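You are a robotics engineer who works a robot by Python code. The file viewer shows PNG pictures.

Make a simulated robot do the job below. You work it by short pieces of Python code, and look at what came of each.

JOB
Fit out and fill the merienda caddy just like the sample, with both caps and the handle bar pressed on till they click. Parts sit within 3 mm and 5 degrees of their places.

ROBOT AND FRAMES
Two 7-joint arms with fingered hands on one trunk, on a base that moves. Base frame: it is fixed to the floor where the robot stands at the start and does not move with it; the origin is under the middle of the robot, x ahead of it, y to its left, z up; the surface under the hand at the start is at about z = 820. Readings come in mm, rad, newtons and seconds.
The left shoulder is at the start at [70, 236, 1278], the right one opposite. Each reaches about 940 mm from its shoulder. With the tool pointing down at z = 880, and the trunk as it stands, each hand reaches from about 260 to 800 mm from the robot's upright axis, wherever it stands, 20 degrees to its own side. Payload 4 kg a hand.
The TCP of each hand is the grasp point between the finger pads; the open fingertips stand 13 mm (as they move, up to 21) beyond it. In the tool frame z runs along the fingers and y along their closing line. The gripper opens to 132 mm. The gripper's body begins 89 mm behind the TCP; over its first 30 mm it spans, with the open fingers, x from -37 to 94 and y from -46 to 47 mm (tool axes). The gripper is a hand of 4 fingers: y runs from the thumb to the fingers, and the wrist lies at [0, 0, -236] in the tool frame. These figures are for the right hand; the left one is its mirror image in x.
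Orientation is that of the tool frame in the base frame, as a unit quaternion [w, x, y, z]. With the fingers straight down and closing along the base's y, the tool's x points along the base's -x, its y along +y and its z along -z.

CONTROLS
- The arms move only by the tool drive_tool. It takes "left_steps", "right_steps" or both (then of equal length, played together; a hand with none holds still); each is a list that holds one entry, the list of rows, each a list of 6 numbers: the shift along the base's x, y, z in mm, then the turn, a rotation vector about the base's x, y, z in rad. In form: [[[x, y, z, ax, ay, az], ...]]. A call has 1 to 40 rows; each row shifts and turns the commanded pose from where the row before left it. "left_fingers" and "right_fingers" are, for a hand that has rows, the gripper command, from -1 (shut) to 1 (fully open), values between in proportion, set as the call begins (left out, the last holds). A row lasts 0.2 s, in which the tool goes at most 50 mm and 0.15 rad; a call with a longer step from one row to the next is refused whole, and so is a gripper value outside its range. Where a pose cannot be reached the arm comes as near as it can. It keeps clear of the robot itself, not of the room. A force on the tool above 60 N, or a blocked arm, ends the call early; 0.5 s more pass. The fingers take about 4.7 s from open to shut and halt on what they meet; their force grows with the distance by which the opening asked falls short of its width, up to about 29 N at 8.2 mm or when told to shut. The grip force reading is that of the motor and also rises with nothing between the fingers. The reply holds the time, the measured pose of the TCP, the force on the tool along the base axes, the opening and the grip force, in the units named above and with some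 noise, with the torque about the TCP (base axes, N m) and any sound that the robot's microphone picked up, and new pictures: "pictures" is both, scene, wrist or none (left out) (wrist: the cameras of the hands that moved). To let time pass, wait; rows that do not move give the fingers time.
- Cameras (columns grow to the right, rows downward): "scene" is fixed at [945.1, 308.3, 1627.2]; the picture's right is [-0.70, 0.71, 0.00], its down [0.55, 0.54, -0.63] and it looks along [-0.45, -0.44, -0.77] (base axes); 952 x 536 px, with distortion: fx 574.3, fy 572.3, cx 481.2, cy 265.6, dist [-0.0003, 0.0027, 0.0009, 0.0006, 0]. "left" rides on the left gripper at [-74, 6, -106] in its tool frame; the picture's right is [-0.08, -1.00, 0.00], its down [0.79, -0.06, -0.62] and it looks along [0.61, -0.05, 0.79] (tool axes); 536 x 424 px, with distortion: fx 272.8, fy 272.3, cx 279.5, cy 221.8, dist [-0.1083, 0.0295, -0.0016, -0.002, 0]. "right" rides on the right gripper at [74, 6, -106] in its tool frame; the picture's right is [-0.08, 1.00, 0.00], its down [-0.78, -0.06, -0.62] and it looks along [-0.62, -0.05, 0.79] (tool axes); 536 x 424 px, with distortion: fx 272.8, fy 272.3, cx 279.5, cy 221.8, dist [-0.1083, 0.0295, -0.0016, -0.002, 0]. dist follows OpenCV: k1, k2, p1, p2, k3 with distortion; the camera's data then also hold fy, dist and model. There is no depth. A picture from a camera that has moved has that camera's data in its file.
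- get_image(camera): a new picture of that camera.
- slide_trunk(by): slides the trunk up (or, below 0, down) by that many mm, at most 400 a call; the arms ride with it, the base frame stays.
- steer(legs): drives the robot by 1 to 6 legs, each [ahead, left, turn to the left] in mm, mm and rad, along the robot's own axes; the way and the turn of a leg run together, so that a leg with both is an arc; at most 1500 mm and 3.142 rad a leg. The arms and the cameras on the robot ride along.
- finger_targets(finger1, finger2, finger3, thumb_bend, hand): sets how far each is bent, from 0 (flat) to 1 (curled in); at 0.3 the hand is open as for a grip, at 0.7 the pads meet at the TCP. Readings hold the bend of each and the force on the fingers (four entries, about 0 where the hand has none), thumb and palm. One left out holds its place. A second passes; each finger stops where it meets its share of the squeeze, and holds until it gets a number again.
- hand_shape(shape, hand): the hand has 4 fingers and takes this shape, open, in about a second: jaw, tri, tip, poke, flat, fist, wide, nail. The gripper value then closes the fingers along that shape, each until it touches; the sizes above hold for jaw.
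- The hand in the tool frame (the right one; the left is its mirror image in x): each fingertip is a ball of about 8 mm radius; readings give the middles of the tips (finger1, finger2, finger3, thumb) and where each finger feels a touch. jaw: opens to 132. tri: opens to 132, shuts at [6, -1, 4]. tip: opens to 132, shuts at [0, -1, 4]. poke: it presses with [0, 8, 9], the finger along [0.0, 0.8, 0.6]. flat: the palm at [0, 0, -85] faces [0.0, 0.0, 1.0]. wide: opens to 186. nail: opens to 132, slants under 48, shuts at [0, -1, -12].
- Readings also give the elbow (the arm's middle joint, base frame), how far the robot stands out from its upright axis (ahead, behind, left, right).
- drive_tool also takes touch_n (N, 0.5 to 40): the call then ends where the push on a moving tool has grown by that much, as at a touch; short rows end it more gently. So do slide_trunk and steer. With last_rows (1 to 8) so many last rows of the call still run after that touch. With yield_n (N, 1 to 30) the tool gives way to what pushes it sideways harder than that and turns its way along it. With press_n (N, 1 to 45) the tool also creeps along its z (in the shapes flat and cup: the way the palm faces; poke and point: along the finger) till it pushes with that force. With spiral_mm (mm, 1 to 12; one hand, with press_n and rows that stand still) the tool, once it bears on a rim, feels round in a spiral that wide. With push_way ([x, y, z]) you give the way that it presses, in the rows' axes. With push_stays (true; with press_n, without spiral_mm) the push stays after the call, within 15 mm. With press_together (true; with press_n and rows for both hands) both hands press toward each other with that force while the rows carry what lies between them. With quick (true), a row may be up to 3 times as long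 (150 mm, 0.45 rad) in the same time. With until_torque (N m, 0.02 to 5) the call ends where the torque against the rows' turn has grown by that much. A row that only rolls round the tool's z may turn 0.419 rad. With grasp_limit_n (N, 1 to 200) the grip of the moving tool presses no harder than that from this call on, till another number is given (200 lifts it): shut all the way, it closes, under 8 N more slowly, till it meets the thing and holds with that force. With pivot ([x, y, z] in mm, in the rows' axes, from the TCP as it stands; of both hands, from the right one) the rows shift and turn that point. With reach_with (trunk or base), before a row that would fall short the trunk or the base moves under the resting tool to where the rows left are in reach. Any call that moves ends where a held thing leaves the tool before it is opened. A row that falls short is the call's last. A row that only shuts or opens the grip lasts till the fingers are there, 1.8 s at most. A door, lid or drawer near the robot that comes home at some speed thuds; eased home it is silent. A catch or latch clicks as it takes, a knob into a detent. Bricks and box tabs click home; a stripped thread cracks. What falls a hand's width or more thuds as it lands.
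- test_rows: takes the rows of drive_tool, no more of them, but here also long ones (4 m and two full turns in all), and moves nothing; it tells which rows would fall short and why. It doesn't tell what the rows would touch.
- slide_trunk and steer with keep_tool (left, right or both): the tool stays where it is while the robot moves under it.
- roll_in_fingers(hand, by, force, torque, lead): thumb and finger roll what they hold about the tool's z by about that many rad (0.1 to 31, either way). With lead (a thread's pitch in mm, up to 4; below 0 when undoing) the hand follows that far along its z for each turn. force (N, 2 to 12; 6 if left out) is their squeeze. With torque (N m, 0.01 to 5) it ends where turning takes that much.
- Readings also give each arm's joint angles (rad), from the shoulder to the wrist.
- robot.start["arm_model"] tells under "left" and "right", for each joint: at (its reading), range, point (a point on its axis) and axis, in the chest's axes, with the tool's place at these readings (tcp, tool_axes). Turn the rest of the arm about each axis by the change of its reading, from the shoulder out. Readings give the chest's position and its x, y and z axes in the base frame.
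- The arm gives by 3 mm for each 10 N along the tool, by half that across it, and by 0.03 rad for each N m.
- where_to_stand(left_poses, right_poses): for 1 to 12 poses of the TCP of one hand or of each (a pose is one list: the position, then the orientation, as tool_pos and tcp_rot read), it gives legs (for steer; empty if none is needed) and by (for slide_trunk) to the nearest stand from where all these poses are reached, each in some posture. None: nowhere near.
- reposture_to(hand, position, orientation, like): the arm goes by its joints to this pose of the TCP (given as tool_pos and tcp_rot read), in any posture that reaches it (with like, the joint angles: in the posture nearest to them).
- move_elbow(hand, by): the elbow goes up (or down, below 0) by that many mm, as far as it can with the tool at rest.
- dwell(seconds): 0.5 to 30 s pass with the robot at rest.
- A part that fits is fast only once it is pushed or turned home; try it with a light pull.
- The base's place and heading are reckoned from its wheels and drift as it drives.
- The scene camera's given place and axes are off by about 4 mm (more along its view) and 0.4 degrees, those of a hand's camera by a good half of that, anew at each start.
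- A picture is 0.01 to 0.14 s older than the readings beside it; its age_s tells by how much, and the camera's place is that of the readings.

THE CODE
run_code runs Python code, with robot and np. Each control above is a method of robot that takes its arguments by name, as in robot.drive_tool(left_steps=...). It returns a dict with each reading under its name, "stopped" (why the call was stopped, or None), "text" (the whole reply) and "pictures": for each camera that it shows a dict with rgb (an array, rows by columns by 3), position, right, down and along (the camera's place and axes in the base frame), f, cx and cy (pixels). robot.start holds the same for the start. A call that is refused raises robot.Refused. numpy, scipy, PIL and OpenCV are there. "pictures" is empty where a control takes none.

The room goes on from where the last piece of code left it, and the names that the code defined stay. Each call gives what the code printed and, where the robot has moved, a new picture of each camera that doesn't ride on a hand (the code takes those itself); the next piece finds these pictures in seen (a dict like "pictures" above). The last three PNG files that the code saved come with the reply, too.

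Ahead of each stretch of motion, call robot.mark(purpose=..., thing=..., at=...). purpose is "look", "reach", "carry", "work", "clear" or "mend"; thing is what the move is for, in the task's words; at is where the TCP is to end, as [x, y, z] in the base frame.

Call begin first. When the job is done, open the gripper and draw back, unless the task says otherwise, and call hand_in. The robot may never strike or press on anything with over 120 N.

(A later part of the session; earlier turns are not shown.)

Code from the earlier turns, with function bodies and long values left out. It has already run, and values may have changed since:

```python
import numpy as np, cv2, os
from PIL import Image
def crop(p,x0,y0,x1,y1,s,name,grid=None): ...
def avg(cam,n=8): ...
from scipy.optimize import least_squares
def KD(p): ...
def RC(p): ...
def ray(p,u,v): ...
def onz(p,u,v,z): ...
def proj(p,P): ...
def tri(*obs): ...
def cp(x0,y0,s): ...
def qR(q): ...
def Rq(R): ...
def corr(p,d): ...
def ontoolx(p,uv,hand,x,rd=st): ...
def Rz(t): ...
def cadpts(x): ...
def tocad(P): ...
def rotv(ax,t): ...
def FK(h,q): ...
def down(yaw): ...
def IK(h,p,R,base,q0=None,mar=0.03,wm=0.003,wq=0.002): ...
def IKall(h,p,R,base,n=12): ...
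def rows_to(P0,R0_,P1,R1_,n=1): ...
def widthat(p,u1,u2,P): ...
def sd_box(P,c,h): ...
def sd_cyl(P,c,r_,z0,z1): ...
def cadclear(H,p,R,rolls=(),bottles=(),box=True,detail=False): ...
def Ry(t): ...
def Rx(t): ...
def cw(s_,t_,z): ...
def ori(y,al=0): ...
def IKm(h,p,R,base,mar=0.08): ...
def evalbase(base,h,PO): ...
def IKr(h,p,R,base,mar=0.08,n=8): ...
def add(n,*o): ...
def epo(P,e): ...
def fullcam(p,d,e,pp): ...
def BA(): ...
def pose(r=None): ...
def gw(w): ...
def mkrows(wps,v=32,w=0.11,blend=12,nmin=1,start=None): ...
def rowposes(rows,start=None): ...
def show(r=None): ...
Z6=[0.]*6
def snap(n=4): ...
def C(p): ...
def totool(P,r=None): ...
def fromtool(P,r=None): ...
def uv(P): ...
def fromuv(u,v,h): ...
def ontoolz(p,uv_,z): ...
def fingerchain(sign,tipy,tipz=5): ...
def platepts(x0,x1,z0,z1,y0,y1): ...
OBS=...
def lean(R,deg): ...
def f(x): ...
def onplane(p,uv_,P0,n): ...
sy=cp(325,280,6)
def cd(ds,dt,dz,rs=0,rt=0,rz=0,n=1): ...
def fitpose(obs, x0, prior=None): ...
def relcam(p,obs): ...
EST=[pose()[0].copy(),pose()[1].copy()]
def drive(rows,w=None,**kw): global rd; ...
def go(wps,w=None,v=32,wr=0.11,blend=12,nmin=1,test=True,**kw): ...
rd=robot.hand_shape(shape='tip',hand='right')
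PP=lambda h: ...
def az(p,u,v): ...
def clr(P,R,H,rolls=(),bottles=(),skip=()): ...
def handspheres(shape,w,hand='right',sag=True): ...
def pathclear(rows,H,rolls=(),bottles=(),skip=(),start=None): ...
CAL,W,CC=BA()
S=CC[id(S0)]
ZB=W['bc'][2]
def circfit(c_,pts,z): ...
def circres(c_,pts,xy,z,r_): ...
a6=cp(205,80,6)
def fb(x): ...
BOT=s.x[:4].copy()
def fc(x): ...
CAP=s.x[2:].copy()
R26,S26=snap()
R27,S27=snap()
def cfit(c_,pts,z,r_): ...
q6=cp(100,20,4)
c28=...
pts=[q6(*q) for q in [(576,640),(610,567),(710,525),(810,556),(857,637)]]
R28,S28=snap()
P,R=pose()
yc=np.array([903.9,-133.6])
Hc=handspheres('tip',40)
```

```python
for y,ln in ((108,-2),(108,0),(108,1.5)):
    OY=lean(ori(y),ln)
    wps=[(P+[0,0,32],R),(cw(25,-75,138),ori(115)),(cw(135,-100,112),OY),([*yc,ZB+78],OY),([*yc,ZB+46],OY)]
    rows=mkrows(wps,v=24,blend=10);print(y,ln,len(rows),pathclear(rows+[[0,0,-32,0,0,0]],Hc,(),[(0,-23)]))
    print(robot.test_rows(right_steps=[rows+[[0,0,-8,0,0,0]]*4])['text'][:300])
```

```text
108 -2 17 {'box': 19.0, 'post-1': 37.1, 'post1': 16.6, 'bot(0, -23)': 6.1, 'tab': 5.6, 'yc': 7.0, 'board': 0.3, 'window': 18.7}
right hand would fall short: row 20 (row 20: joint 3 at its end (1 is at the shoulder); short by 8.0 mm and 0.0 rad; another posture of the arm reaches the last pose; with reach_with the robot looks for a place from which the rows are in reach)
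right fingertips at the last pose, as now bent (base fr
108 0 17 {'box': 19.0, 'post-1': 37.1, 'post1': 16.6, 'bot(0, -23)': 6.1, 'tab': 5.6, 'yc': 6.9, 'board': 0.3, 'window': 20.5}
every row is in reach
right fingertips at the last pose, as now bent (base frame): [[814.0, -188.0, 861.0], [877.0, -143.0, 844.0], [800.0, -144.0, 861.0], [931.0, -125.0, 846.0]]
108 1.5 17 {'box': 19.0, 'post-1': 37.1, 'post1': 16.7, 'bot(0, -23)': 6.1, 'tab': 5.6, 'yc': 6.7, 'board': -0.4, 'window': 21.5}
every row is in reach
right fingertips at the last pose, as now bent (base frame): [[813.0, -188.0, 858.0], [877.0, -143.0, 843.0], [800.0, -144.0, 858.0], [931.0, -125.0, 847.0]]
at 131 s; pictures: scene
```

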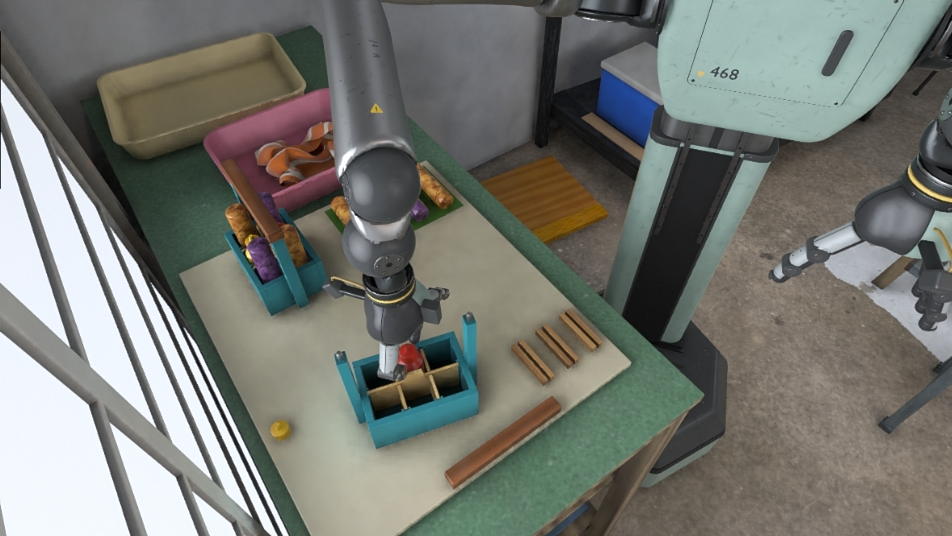

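```python
OY=lean(ori(108),0)
wps=[(P+[0,0,32],R),(cw(25,-75,138),ori(115)),(cw(135,-100,112),OY),([*yc,ZB+72],OY),([*yc,ZB+38],OY)]
robot.mark(purpose='reach',thing='yellow cap',at=[float(yc[0]),float(yc[1]),float(ZB+14)])
go(wps,v=24,blend=10)
print(pose()[0]-[*yc,ZB])
R29,S29=snap()
crop(R29,0,0,536,424,2,'a.png',50);crop(R29,220,110,340,230,8,'b.png',10);crop(S29,325,280,490,455,6,'c.png',10)
```

```text
t 135.0 stopped None | P [ 904.9 -133.6  875.8] yaw -251.77 z [-0.003, 0.002, -1.0] | F [0.0, -0.6, 0.6] T [-0.03, 0.03, 0.02] | w 39.6 g 0.1 [0.0, 0.0, 0.0, 0.1, 0.0, 0.0]
   tips [[23.0, 102.3, -12.4], [0.9, 27.8, 4.9], [-22.6, 100.3, -10.2], [0.7, -28.8, 2.4]] q [1.548, 0.545, -2.443, 0.435, -1.07, 0.768, -1.312] chest [89.8, 56.8, 1276.9]
   * right joints allow a turn about the tool's z of: [4.363, -1.745]
[ 1.    0.   41.18]
at 135 s; pictures: scene, a.png, b.png, c.png
```

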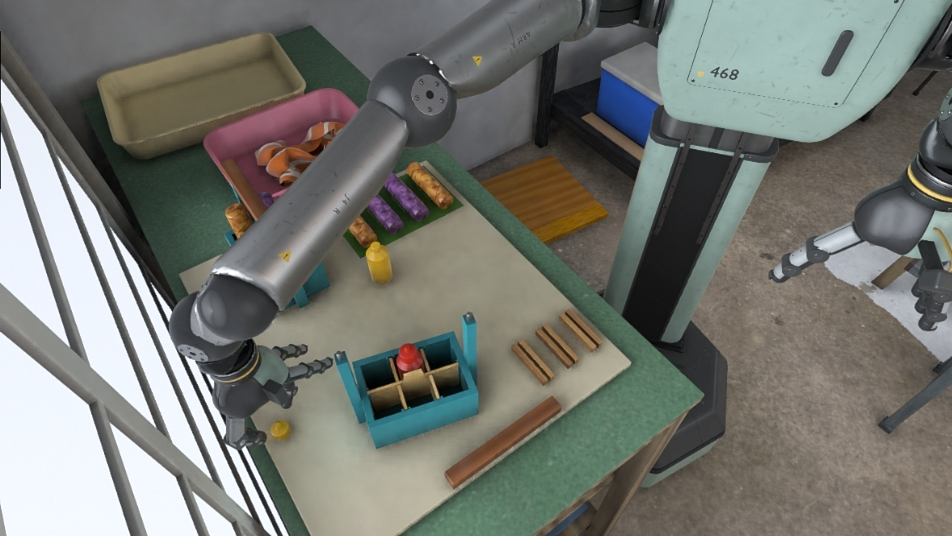

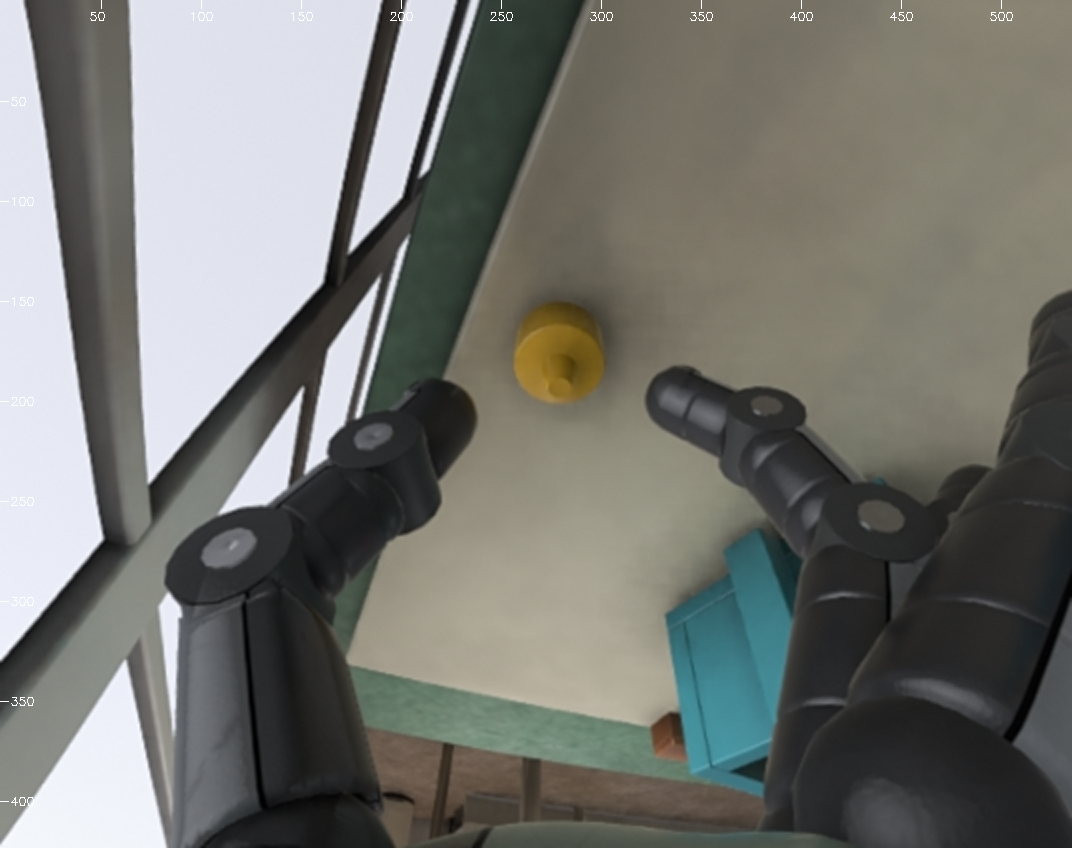

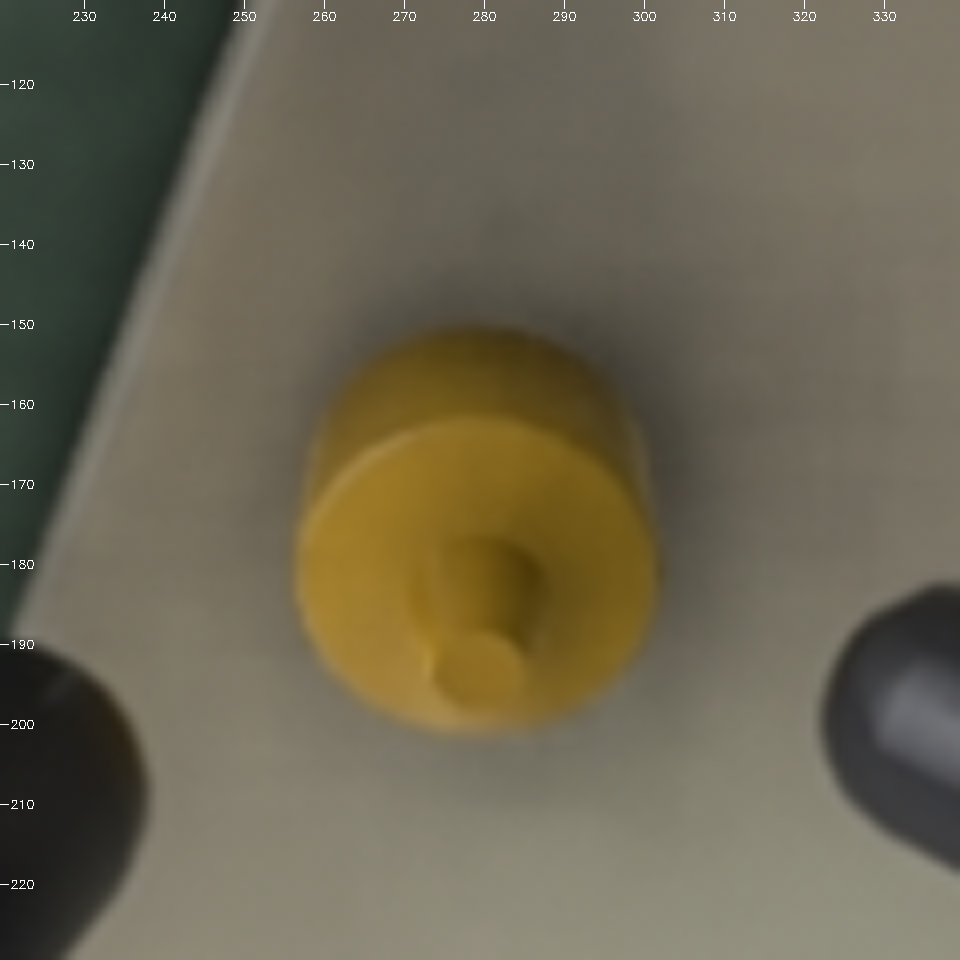

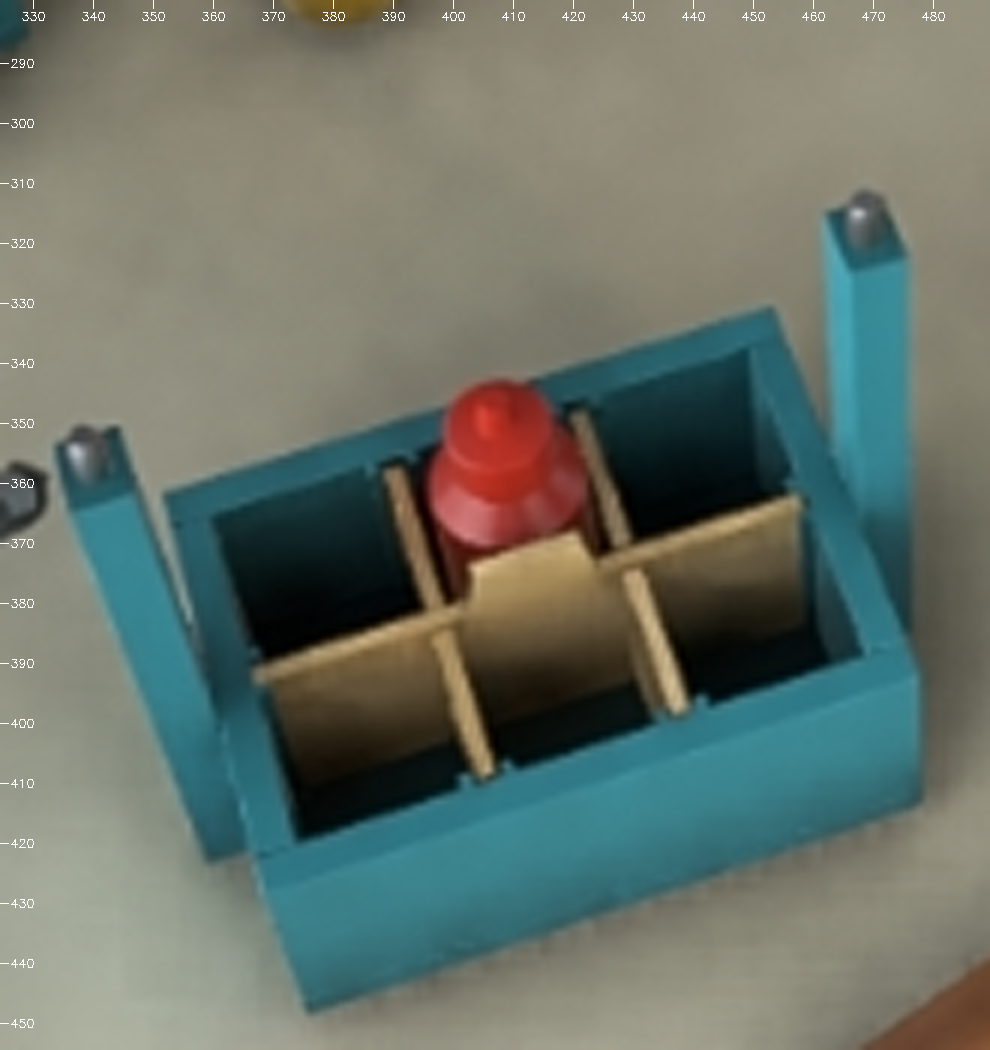

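```python
u9=cp(220,110,8);c29=C(R29)
rim=[u9(*q) for q in [(295,575),(345,468),(480,418),(610,468),(662,580),(610,690),(478,738),(345,688)]]
for h in (11,12.8,15): print(h,circfit(c29,rim,ZB+h))
cf=circfit(c29,rim,ZB+13.5);P,R=pose();d=cf[:2]-P[:2]+0.4*R[:2,1];print(d)
drive([[d[0]/3,d[1]/3,-6,0,0,0]]*3+[[0,0,-2,0,0,0]]*3+[[0,0,-1,0,0,0]]*3,touch_n=1.5)
print(pose()[0]-[*yc,ZB])
R30,S30=snap()
crop(R30,200,140,360,260,6,'a.png',10)
```

```text
11 [ 905.11 -133.44   12.67]
12.8 [ 905.36 -134.45   12.5 ]
15 [ 905.67 -135.69   12.29]
[ 0.18 -1.37]
t 138.0 stopped None | P [ 904.1 -135.1  847.7] yaw -251.77 z [-0.002, 0.001, -1.0] | F [0.4, -0.5, -0.2] T [0.01, -0.01, 0.0] | w 39.6 g 0.1 [0.0, 0.0, 0.2, 0.0, 0.1, 0.0]
   tips [[23.0, 102.3, -12.4], [0.9, 27.8, 4.9], [-22.6, 100.3, -10.2], [0.7, -28.8, 2.4]] q [1.482, 0.522, -2.473, 0.387, -0.991, 0.805, -1.264] chest [89.8, 56.7, 1276.9]
   * right joints allow a turn about the tool's z of: [4.189, -1.745]
[ 0.2  -1.5  13.08]
at 138 s; pictures: scene, a.png
```

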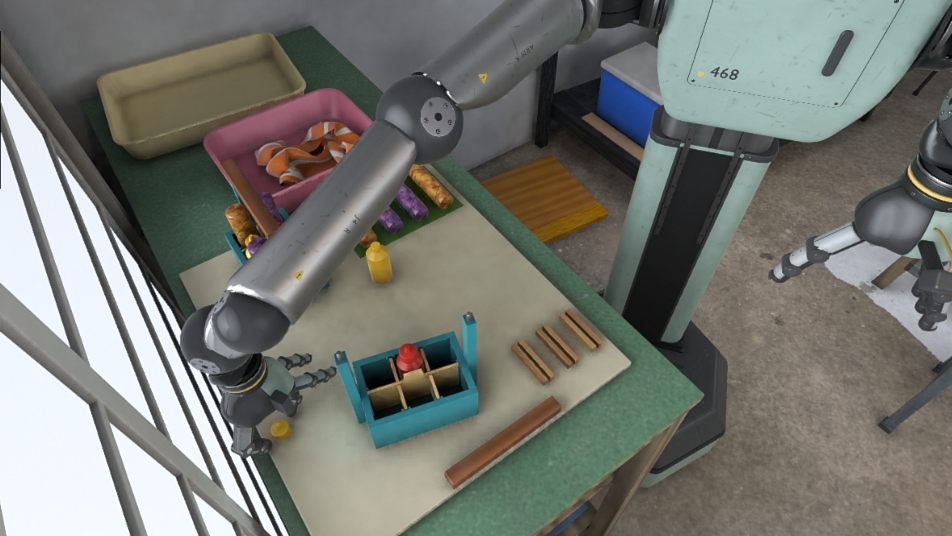

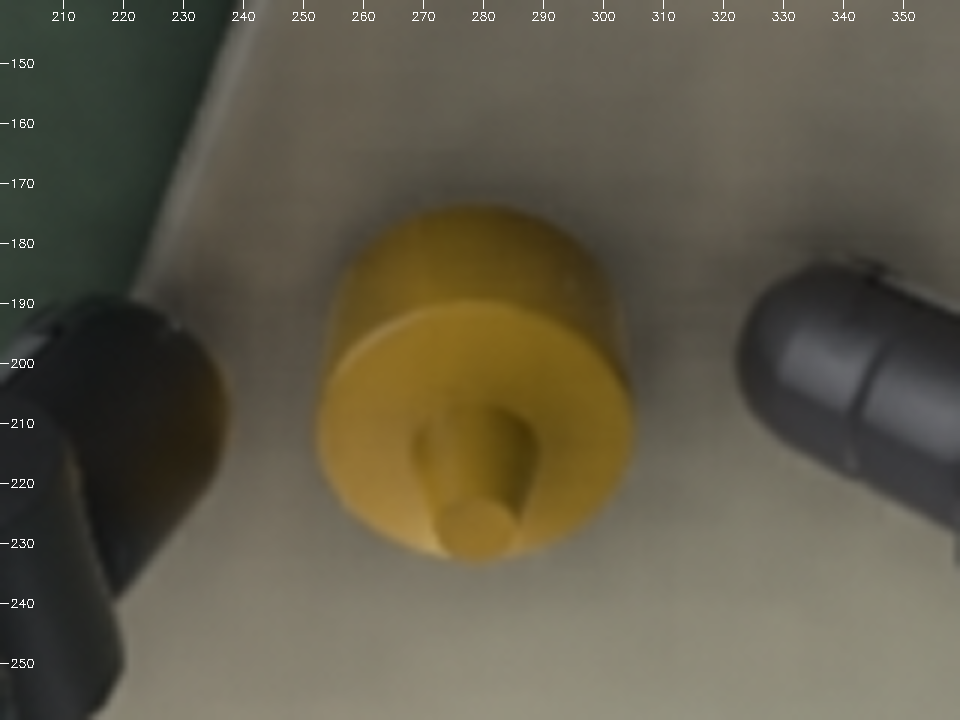

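```python
P,R=pose();d=-2.2*R[:,0]-0.3*R[:,1];d[2]=0.2
drive([[*d,0,0,0]]+[Z6]*4,w=0,grasp_limit_n=8)
R22,_=snap(2)
yb=W['ybt'][:2]
robot.mark(purpose='carry',thing='yellow cap',at=[float(yb[0]),float(yb[1]),float(ZB+88)])
if rd['right_finger forces'][4]>3: drive([[-1,0,3,0,0,0]]*2+[Z6])
R23,_=snap(2)
crop(np.concatenate([p['rgb'][150:250,215:345] for p in (R22,R23)],0),0,0,130,200,6,'a.png')
```

```text
t 139.5 stopped None | P [ 903.4 -133.2  848.7] yaw -251.77 z [-0.002, 0.001, -1.0] | F [-0.3, 0.7, 0.7] T [-0.01, -0.02, 0.02] | w 20.9 g 7.7 [0.0, 6.2, 0.0, 0.1, 6.3, 0.0]
   tips [[22.5, 96.8, -7.5], [-0.3, 16.4, 4.6], [-23.0, 96.4, -6.0], [0.5, -19.6, 3.4]] q [1.484, 0.522, -2.468, 0.391, -0.997, 0.799, -1.264] chest [89.9, 56.8, 1276.8]
   * right_mean force: [-0.09, 0.17, 0.27]
   * right_touch: [-, [0.2, 12.3, 4.8], -, [0.2, -13.5, 3.8]]
   * right joints allow a turn about the tool's z of: [4.189, -1.745]
t 140.5 stopped None | P [ 902.6 -134.4  854. ] yaw -251.77 z [-0.002, 0.001, -1.0] | F [0.6, -0.3, -0.1] T [0.02, 0.01, -0.04] | w 20.0 g 8.2 [0.1, 6.9, 0.0, 0.0, 6.9, 0.0]
   tips [[23.7, 81.5, 1.2], [-0.3, 16.4, 4.6], [-23.1, 84.1, 2.1], [0.5, -19.6, 3.4]] q [1.506, 0.543, -2.428, 0.428, -1.031, 0.752, -1.29] chest [89.9, 56.9, 1276.8]
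   * right_touch: [-, [-0.7, 11.4, 5.5], -, [0.7, -13.4, 3.9]]
   * right joints allow a turn about the tool's z of: [4.363, -1.745]
at 141 s; pictures: scene, a.png
```

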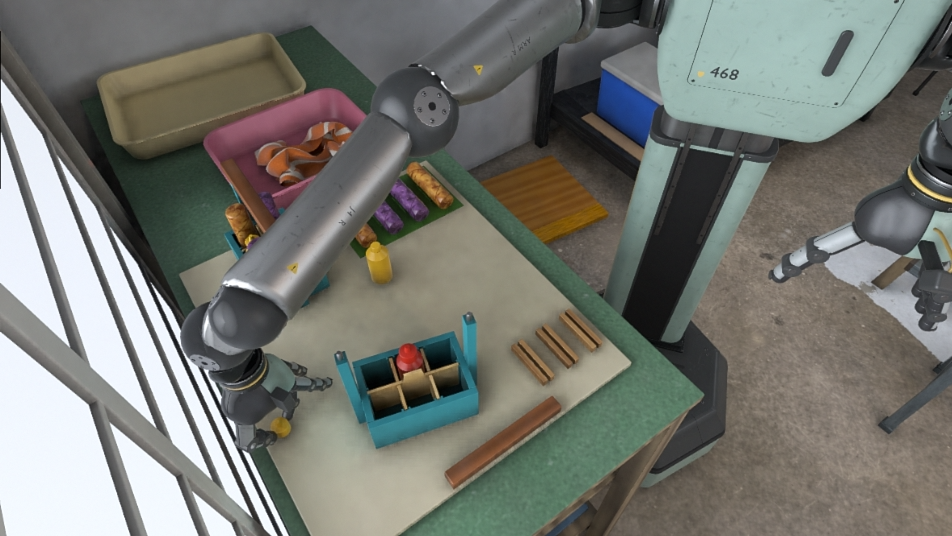

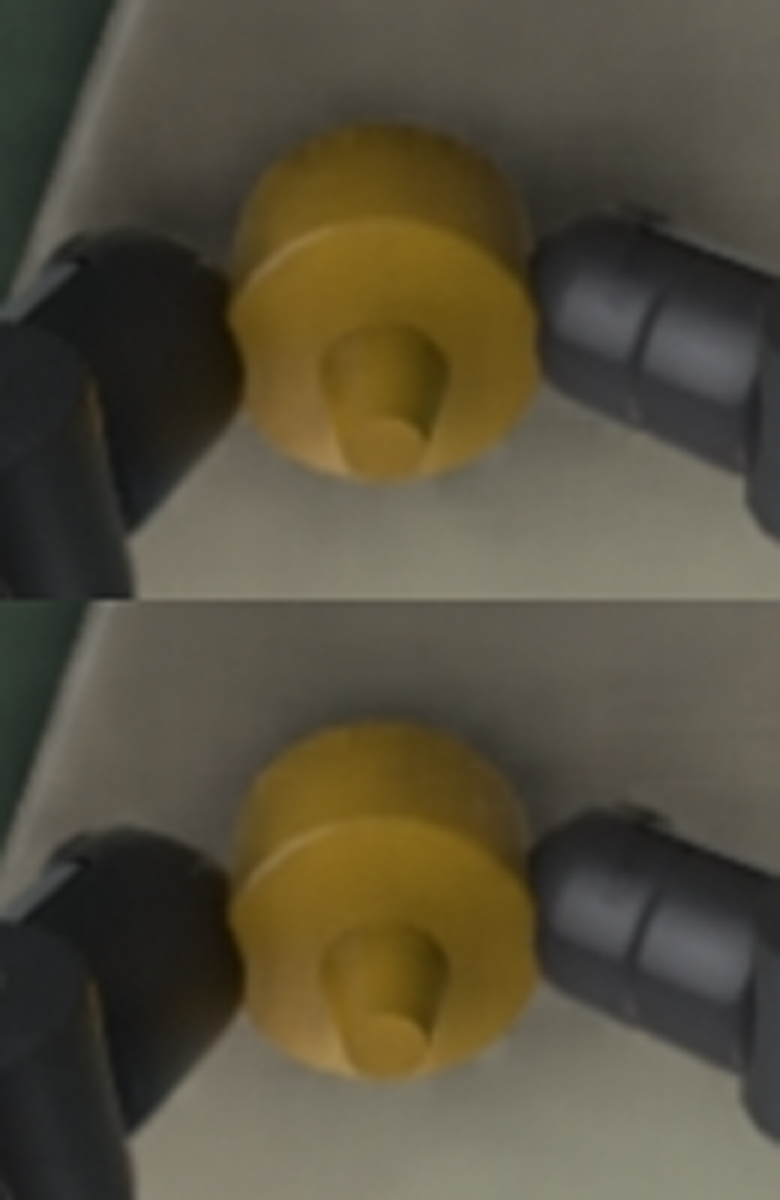

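```python
import inspect
print(OBS)
print(EST, pose())
```

```text
{'yb': ('c', [619.3, -248.2], 19, 0, 84), 'sample': ('b', [791, -255, 35], [54, 77, 35]), 'yc': ('c', [903.3, -130.5], 13, 0, 24), 'sample2': ('b', [791, -255, 96], [11, 96, 96]), 'sample3': ('b', [791, -255, 70], [41, 64, 70])}
[array([ 902.  , -133.38,  853.71]), array([[ 0.31, -0.95, -0.  ],
       [-0.95, -0.31,  0.  ],
       [-0.  ,  0.  , -1.  ]])] (array([ 902.6, -134.4,  854. ]), array([[ 0.31, -0.95, -0.  ],
       [-0.95, -0.31,  0.  ],
       [-0.  ,  0.  , -1.  ]]))
at 141 s; pictures: none, as the robot has not moved
```

```python
OBS.pop('yc',None)
OBS['yb']=('c',[619.4,-249.7],19,0,70)
yb=np.array([619.4,-249.7])
H=handspheres('tip',22)
print(rd['right_gripper_width'])
for wps in ([([885,-150,ZB+75],ori(108)),([760,-192,ZB+135],ori(85)),([632,-245,ZB+118],ori(34)),([*yb,ZB+101],ori(30))],
            [([885,-150,ZB+75],ori(108)),([740,-200,ZB+130],ori(95)),([628,-246,ZB+118],ori(36)),([*yb,ZB+101],ori(30))],
            [([885,-150,ZB+75],ori(108)),([720,-205,ZB+125],ori(100)),([625,-247,ZB+115],ori(36)),([*yb,ZB+101],ori(30))]):
    rows=mkrows(wps,32,0.11,14,start=tuple(EST))
    print(len(rows),pathclear(rows,H,bottles=[(0,-23)]))
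    print(robot.test_rows(right_steps=[rows])['text'][:600])
```

```text
20.0
18 {'box': 30.9, 'yb': 17.6, 'sample2': 25.2, 'sample3': 38.3, 'board': 10.4, 'window': 25.2}
right hand would fall short: row 14, 15, 16, 17 (row 14: joint 3, 5 at its end (1 is at the shoulder); short by 14.0 mm and 0.087 rad; another posture of the arm reaches the last pose; with reach_with the robot looks for a place from which the rows are in reach)
right fingertips at the last pose, as now bent (base frame): [[558.0, -191.0, 933.0], [610.0, -235.0, 930.0], [597.0, -165.0, 933.0], [629.0, -267.0, 932.0]]
20 {'box': 30.9, 'post1': 39.7, 'yb': 17.6, 'sample2': 20.4, 'sample3': 39.9, 'board': 10.4, 'window': 25.3}
right hand would fall short: row 14, 15, 16, 17, 18 (row 14: joint 3, 5 at its end (1 is at the shoulder); short by 5.0 mm and 0.035 rad; another posture of the arm reaches the last pose; with reach_with the robot looks for a place from which the rows are in reach)
right fingertips at the last pose, as now bent (base frame): [[558.0, -191.0, 934.0], [610.0, -235.0, 931.0], [596.0, -165.0, 933.0], [628.0, -267.0, 933.0]]
21 {'box': 30.9, 'post1': 38.0, 'yb': 17.6, 'sample2': 13.8, 'board': 10.5, 'window': 25.3}
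right hand would fall short: row 14, 15, 16, 17, 18, 19 (row 14: joint 3, 5 at its end (1 is at the shoulder); short by 5.0 mm and 0.035 rad; another posture of the arm reaches the last pose; with reach_with the robot looks for a place from which the rows are in reach)
right fingertips at the last pose, as now bent (base frame): [[558.0, -192.0, 933.0], [610.0, -235.0, 930.0], [596.0, -166.0, 933.0], [628.0, -268.0, 932.0]]
at 141 s; pictures: scene
```

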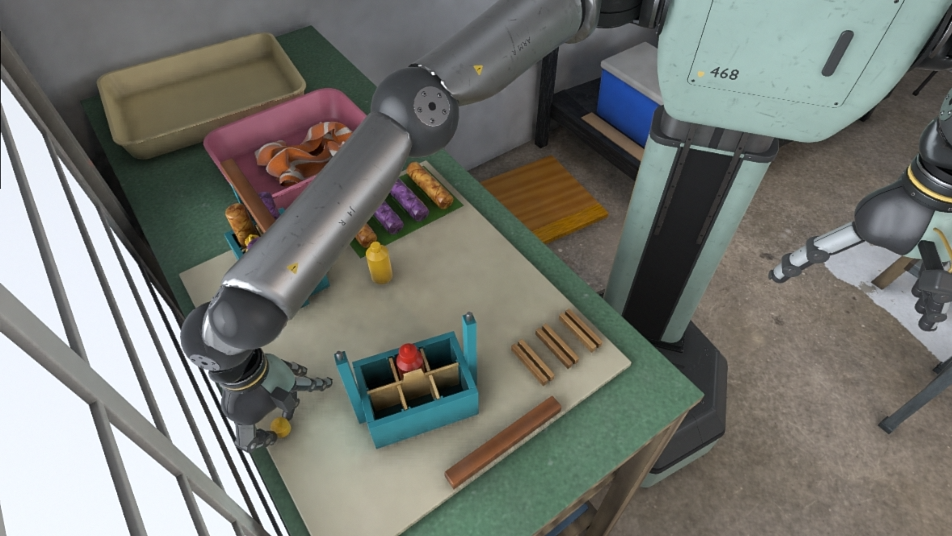

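```python
rg=np.array(robot.start['arm_model']['right']['range'])
def marg(q): return np.minimum(q-rg[:,0],rg[:,1]-q)
cellY=cw(0,22.9,0)[:2]
for cz in (1278,1330,1360,1400,1440):
    b=(83.8,54.1,0.475,cz);out=[]
    for nm,p,R in (('press30',[*yb,ZB+85],ori(30)),('hov30',[*yb,ZB+105],ori(30)),('hov60',[*yb,ZB+105],ori(60)),('mid',[760,-192,ZB+125],ori(85)),('up',[640,-200,ZB+185],ori(30)),('cellup',[*cellY,ZB+180],ori(30)),('cell',[*cellY,ZB+97],ori(30))):
        q,e,P=IK('right',p,R,b,[1.5,0.5,-2.0,1.2,-1.0,0.5,0],mar=0.05,wq=0.0005)
        out.append('%s e%.1f m%.2f(J%d)'%(nm,e,marg(q).min(),marg(q).argmin()+1))
    print(cz,out)
```

```text
1278 ['press30 e0.1 m0.23(J5)', 'hov30 e0.0 m0.31(J5)', 'hov60 e0.0 m0.42(J5)', 'mid e0.0 m0.10(J5)', 'up e55.7 m0.05(J3)', 'cellup e0.0 m0.21(J5)', 'cell e0.0 m0.26(J5)']
1330 ['press30 e0.0 m0.29(J5)', 'hov30 e0.1 m0.25(J5)', 'hov60 e0.0 m0.24(J5)', 'mid e0.0 m0.18(J5)', 'up e23.7 m0.05(J3)', 'cellup e0.0 m0.24(J5)', 'cell e0.0 m0.29(J5)']
1360 ['press30 e0.0 m0.33(J5)', 'hov30 e0.0 m0.31(J5)', 'hov60 e0.0 m0.30(J5)', 'mid e0.0 m0.22(J5)', 'up e2.9 m0.05(J3)', 'cellup e0.0 m0.26(J5)', 'cell e0.0 m0.32(J5)']
1400 ['press30 e0.0 m0.42(J5)', 'hov30 e0.0 m0.37(J5)', 'hov60 e0.0 m0.37(J5)', 'mid e0.0 m0.29(J5)', 'up e0.0 m0.09(J5)', 'cellup e0.0 m0.28(J5)', 'cell e0.0 m0.35(J5)']
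1440 ['press30 e0.0 m0.51(J5)', 'hov30 e0.0 m0.47(J5)', 'hov60 e0.0 m0.47(J5)', 'mid e0.0 m0.35(J5)', 'up e0.0 m0.20(J5)', 'cellup e0.0 m0.31(J5)', 'cell e0.0 m0.38(J5)']
at 141 s; pictures: none, as the robot has not moved
```

```python
robot.mark(purpose='carry',thing='yellow cap',at=[619.4,-249.7,float(ZB+89)])
rd=robot.slide_trunk(by=88);show();EST[:]=pose()
wps=[([760,-192,ZB+135],ori(80)),([632,-245,ZB+118],ori(34)),([*yb,ZB+101],ori(30))]
rows=mkrows(wps,32,0.11,14,start=tuple(EST))
print(len(rows),pathclear(rows,H,bottles=[(0,-23)]))
go(wps,blend=14)
pY1,sY1=snap()
crop(pY1,130,20,400,300,4,'a.png',20);crop(sY1,300,180,460,320,6,'b.png',20)
```

```text
t 142.1 stopped None | P [ 901.9 -133.3  941.9] yaw -251.77 z [-0.002, 0.001, -1.0] | F [0.5, 0.6, 0.5] T [-0.02, 0.02, -0.01] | w 20.0 g 7.9 [0.0, 6.8, 0.0, 0.0, 6.9, 0.0]
   tips [[22.8, 79.0, 2.7], [-0.3, 16.4, 4.6], [-23.1, 84.1, 2.1], [0.5, -19.6, 3.4]] q [1.503, 0.543, -2.419, 0.422, -1.04, 0.749, -1.3] chest [90.3, 57.1, 1364.1]
   * right_touch: [-, [-0.4, 10.6, 6.3], -, [-0.1, -13.0, 4.5]]
15 {'yb': 17.3, 'sample2': 25.5, 'sample3': 39.0, 'window': 29.5}
t 146.2 stopped None | P [ 619.8 -249.4  937.1] yaw 30.02 z [-0.003, -0.003, -1.0] | F [0.9, -0.8, -0.1] T [0.02, 0.0, 0.03] | w 19.5 g 8.1 [0.0, 6.8, 0.1, 0.0, 7.0, 0.0]
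   tips [[22.8, 79.0, 2.7], [-0.3, 16.4, 4.6], [-23.1, 84.1, 2.1], [0.5, -19.6, 3.4]] q [1.531, 1.616, -1.915, 1.941, -1.211, -0.138, 0.246] chest [89.3, 56.2, 1364.7]
   * right_touch: [-, [1.2, 10.9, 5.5], -, [0.3, -13.6, 3.7]]
   * right joints allow a turn about the tool's z of: [2.618, -3.142]
at 146 s; pictures: scene, a.png, b.png
```

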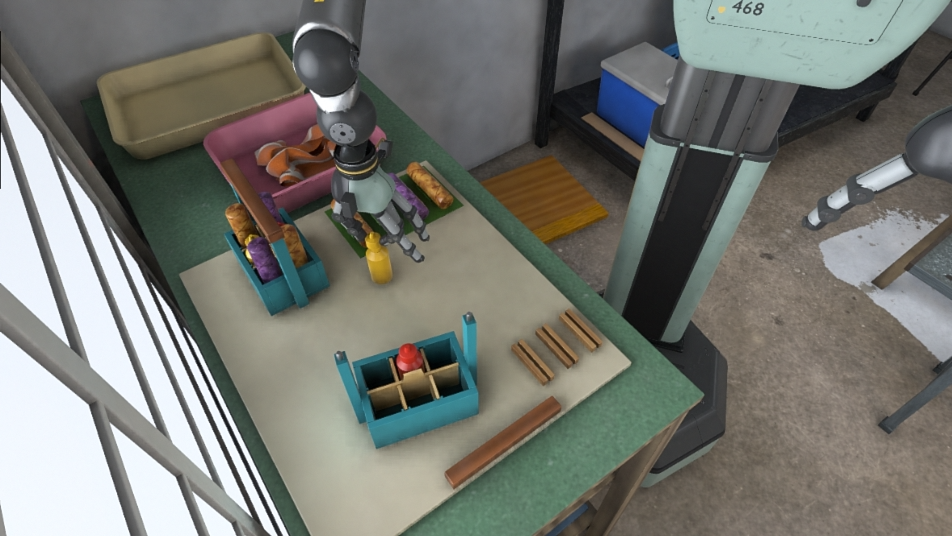

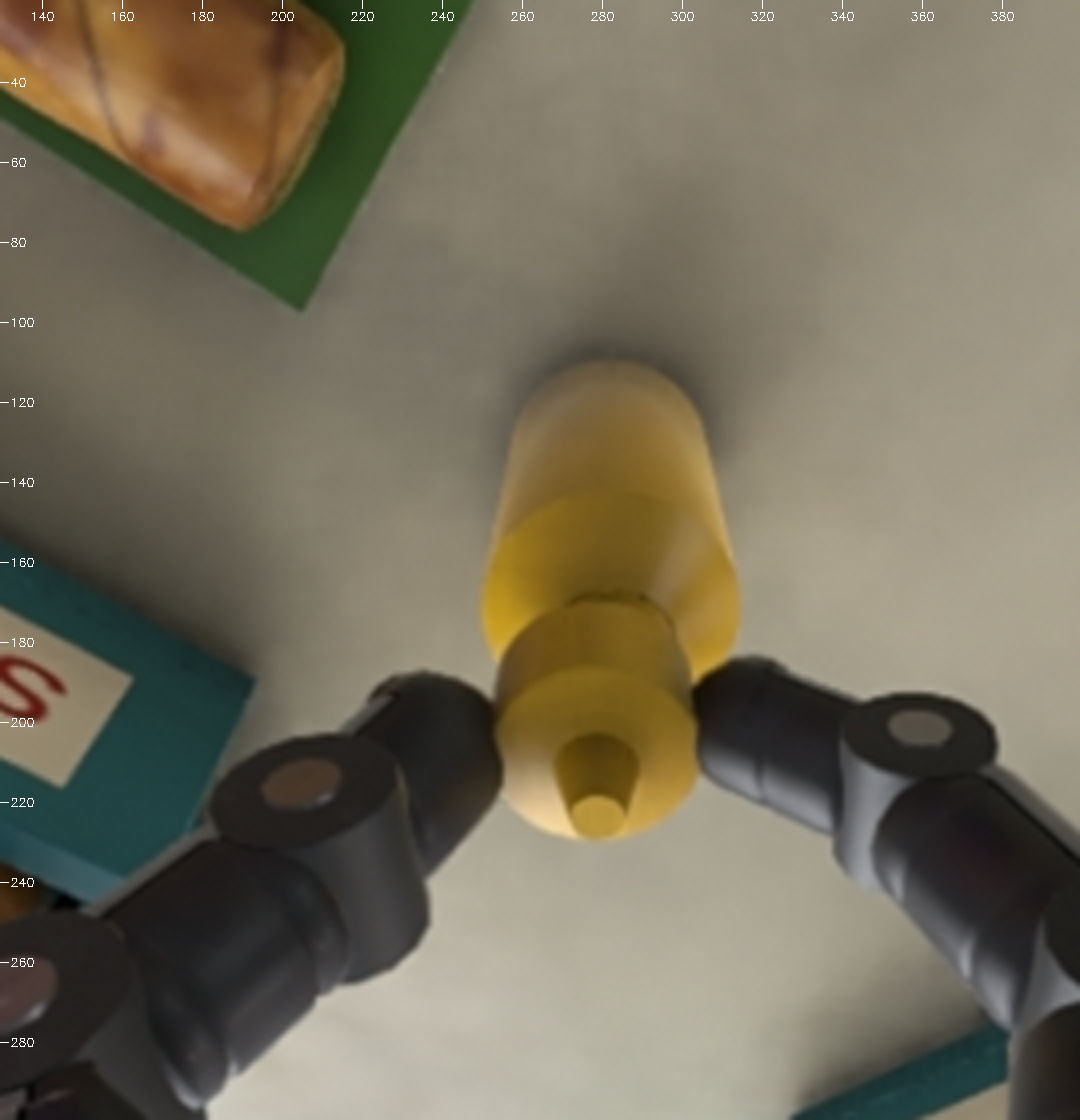

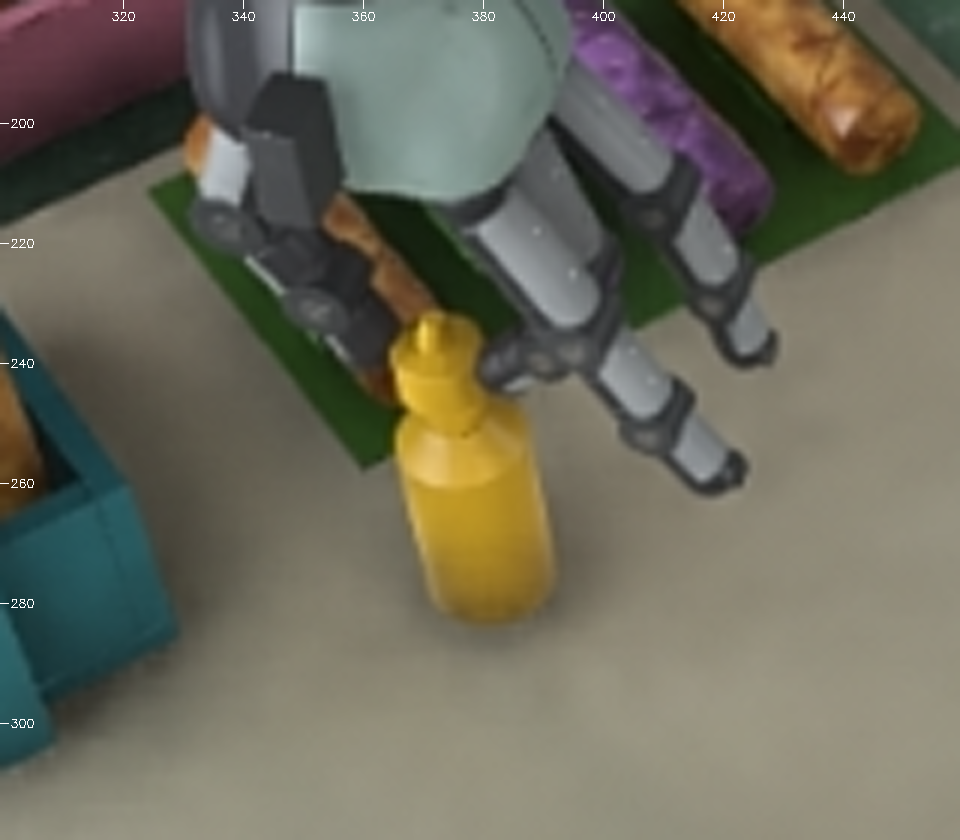

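```python
crop(pY1,205,80,355,240,6,'a.png')
print(BOT,CAP)
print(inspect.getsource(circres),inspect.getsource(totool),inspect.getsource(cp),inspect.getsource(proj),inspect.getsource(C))
```

```text
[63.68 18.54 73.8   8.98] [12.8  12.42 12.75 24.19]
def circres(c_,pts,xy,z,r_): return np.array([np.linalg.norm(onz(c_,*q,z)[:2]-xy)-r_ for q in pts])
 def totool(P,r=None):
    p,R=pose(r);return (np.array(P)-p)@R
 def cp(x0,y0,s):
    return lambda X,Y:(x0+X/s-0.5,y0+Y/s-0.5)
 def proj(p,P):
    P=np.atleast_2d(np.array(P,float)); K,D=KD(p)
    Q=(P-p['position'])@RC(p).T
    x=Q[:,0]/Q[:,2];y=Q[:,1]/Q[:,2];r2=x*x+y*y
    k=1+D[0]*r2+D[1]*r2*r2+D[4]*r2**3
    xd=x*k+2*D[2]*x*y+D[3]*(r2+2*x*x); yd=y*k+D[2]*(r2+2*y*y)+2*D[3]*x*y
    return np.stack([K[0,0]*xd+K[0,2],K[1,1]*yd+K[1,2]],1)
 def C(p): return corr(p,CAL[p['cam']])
at 146 s; pictures: a.png
```

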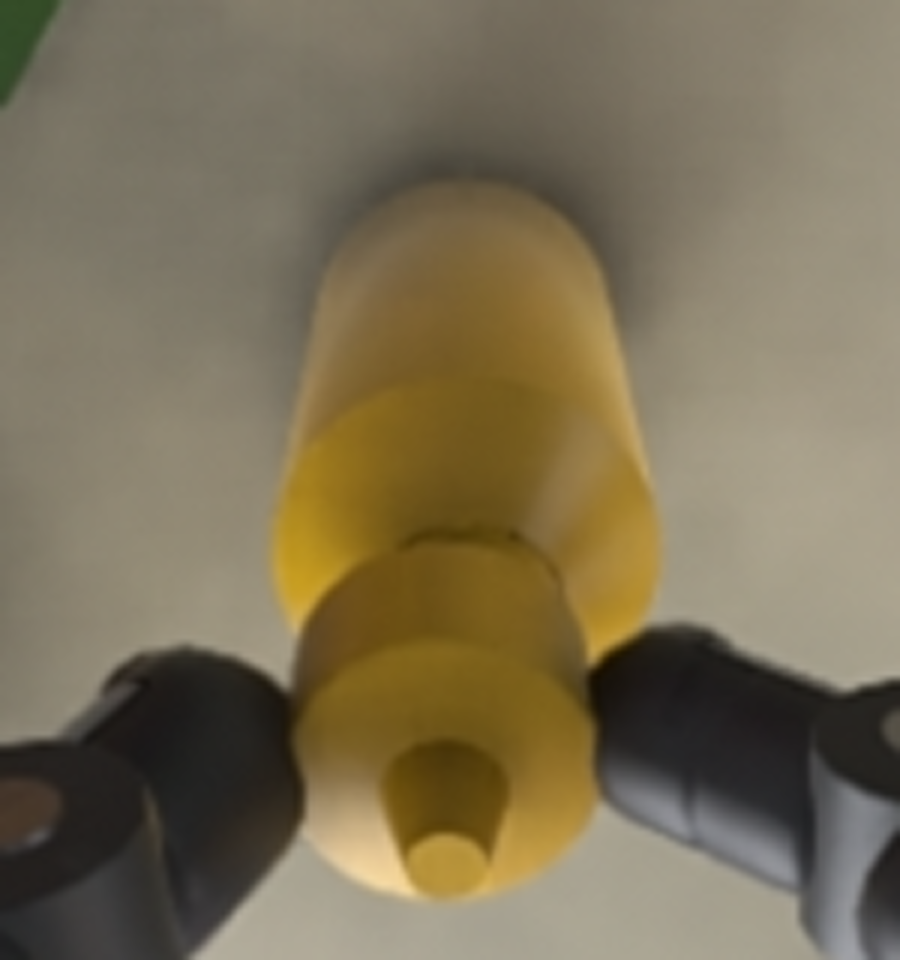

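```python
c_=C(pY1);P,R=pose()
foot=[a6(*q) for q in [(330,262),(365,215),(410,190),(465,180),(520,190),(570,222),(598,262)]]
sh=[a6(*q) for q in [(272,550),(285,490),(325,428),(390,388),(465,375),(540,388),(610,432),(650,490),(662,555),(650,615),(285,612)]]
ct=[a6(*q) for q in [(296,745),(320,692),(380,650),(445,638),(510,650),(570,695),(597,755),(585,825),(530,878),(460,902),(380,892),(320,850)]]
def fitz(pts,r_,z0):
    s=least_squares(lambda x:circres(c_,pts,x[:2],x[2],r_),[*P[:2],z0]);return s.x
for nm,pts,z in (('foot',foot,ZB),('sh',sh,ZB+63.7),('captop',ct,P[2]-0.8)):
    x=circfit(c_,pts,z);print(nm,x,totool([x[0],x[1],z]))
# joint: bottle with unknown height offset
s=least_squares(lambda x:np.r_[circres(c_,foot,x[:2],ZB+x[2],18.5),circres(c_,sh,x[:2],ZB+63.7+x[2],18.5)],[*yb,0]);print(s.x,totool([s.x[0],s.x[1],ZB+83+s.x[2]]),np.abs(s.fun).max())
x=fitz(ct,12.42,P[2]);print(x,totool(x))
```

```text
foot [ 621.28 -249.58   18.82] [ -1.64  -0.8  102.47]
sh [ 620.74 -249.97   18.51] [-0.7  -0.93 38.77]
captop [ 620.11 -252.58   11.96] [ 1.32 -2.91  0.81]
[ 620.94 -249.83   -0.35] [-0.85 -0.93 19.82] 0.2796297085180157
[ 622.59 -251.41  932.44] [-1.43 -3.13  4.66]
at 146 s; pictures: none, as the robot has not moved
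```

```python
pics=[(v['rd']['clock'],k) for k,v in list(globals().items()) if isinstance(v,dict) and v.get('cam')=='right' and 'rd' in v and 'rgb' in v]
pics.sort();print(pics[-16:])
```

```text
[(107.2, 'c21'), (112.7, 'R24'), (112.7, 'c24'), (118.3, 'R25'), (119.8, 'R26'), (122.8, 'R27'), (122.8, 'c27'), (127.6, 'c28'), (129.4, 'R28'), (135.0, 'R29'), (135.0, 'c29'), (138.0, 'R30'), (139.5, 'R22'), (140.5, 'R23'), (146.2, 'c_'), (146.2, 'pY1')]
at 146 s; pictures: none, as the robot has not moved
```

```python
def side(ps,x0,y0,x1,y1,s,name):
    Image.fromarray(np.hstack([cv2.resize(p['rgb'][y0:y1,x0:x1],None,fx=s,fy=s,interpolation=cv2.INTER_CUBIC) for p in ps])).save(name)
side([R27,R23,pY1],235,100,325,240,6,'a.png')
for p in (R27,R23,pY1): print(p['rd']['right_fingertips'],p['rd']['right_touch'],p['rd']['right_tool_pos'], totool(C(p)['position'],p['rd']))
```

```text
[[22.6, 77.7, 4.0], [0.0, 17.0, 4.9], [-22.5, 77.7, 4.2], [0.3, -19.6, 2.7]] [None, [-0.7, 12.1, 4.4], None, [-0.6, -12.8, 3.7]] [723.7, -47.3, 1005.8] [  72.68    4.49 -103.88]
[[23.7, 81.5, 1.2], [-0.3, 16.4, 4.6], [-23.1, 84.1, 2.1], [0.5, -19.6, 3.4]] [None, [-0.7, 11.4, 5.5], None, [0.7, -13.4, 3.9]] [902.6, -134.4, 854.0] [  71.65    5.51 -103.3 ]
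[[22.8, 79.0, 2.7], [-0.3, 16.4, 4.6], [-23.1, 84.1, 2.1], [0.5, -19.6, 3.4]] [None, [1.2, 10.9, 5.5], None, [0.3, -13.6, 3.7]] [619.8, -249.4, 937.1] [ 73.24   2.9  -99.97]
at 146 s; pictures: a.png
```

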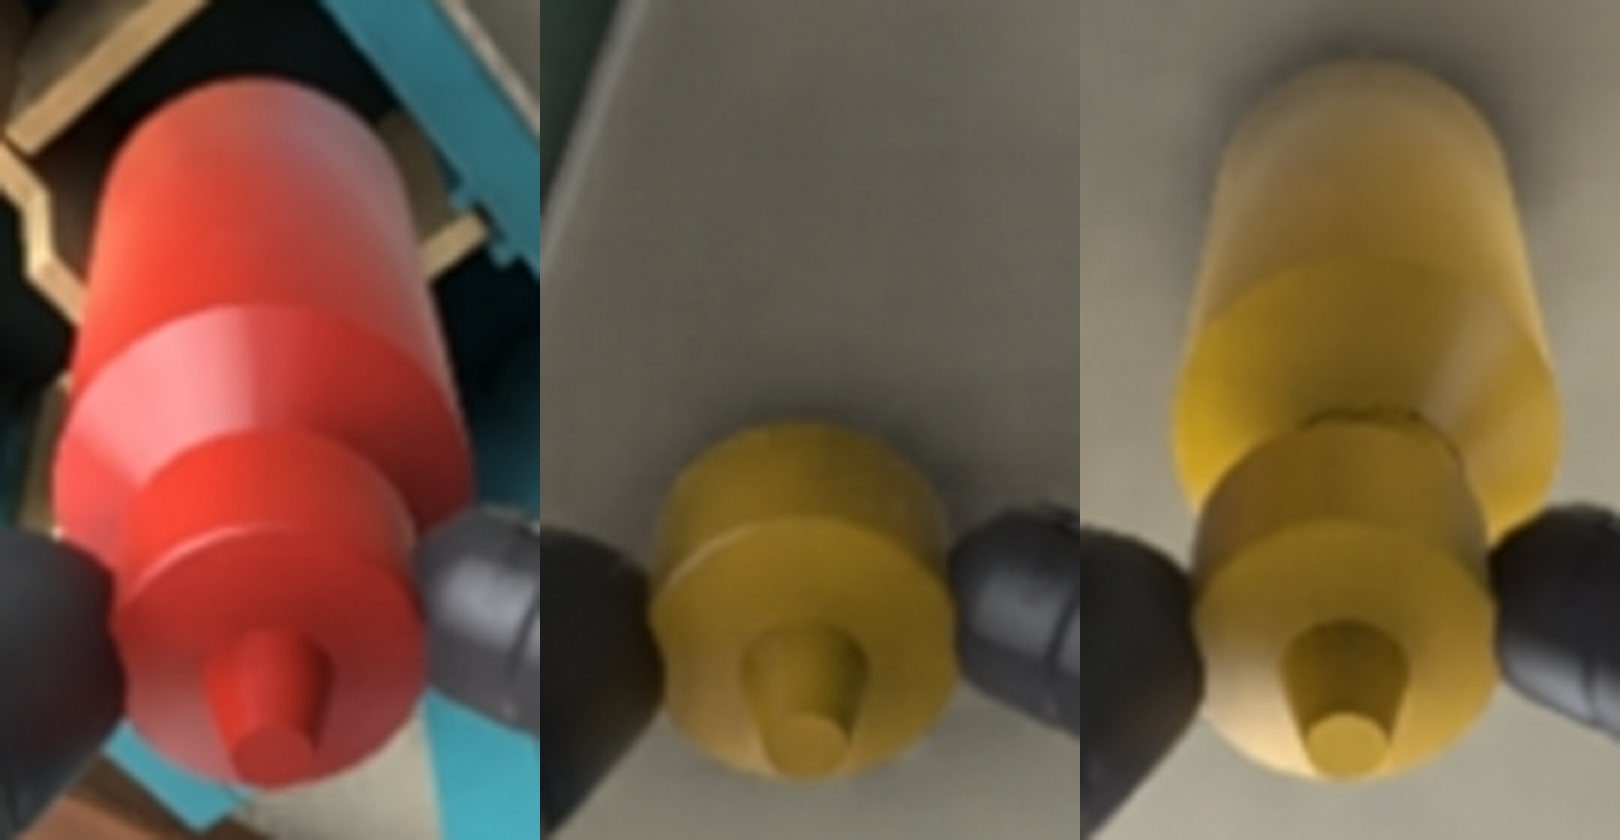

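```python
R=EST[1];d=R@np.array([0.4,2.2,0])
rows=[[d[0],d[1],0,0,0,0],[0,0,-0.7,0,0,0]]+[[0,0,-1.5,0,0,0]]*11
drive(rows,touch_n=4)
pY2,sY2=snap()
side([R27,pY2],235,100,325,240,6,'a.png');crop(sY2,340,210,420,300,8,'b.png',20)
```

```text
t 149.1 stopped stopped in row 12 (right hand): the force on the tool changed by as much as was asked; the commanded pose now lies on the row's line, as far along as the tool got | P [ 618.  -248.6  924.9] yaw 30.02 z [-0.001, -0.004, -1.0] | F [0.7, 0.0, 2.9] T [-0.05, 0.02, 0.02] | w 20.1 g 8.8 [0.0, 7.7, 0.1, 0.1, 8.1, 0.0]
   tips [[22.8, 79.0, 2.7], [-0.3, 16.4, 4.6], [-23.1, 84.1, 2.1], [0.5, -19.6, 3.4]] q [1.504, 1.606, -1.929, 1.934, -1.175, -0.148, 0.248] chest [89.2, 56.3, 1364.7]
   * right_touch: [-, [-0.7, 11.8, 5.4], -, [0.1, -13.6, 3.5]]
   * right joints allow a turn about the tool's z of: [2.618, -3.142]
   * stopped in row 12 (right hand): the force on the tool changed by as much as was asked; the commanded pose now lies on the row's line, as far along as the tool got
at 149 s; pictures: scene, a.png, b.png
```

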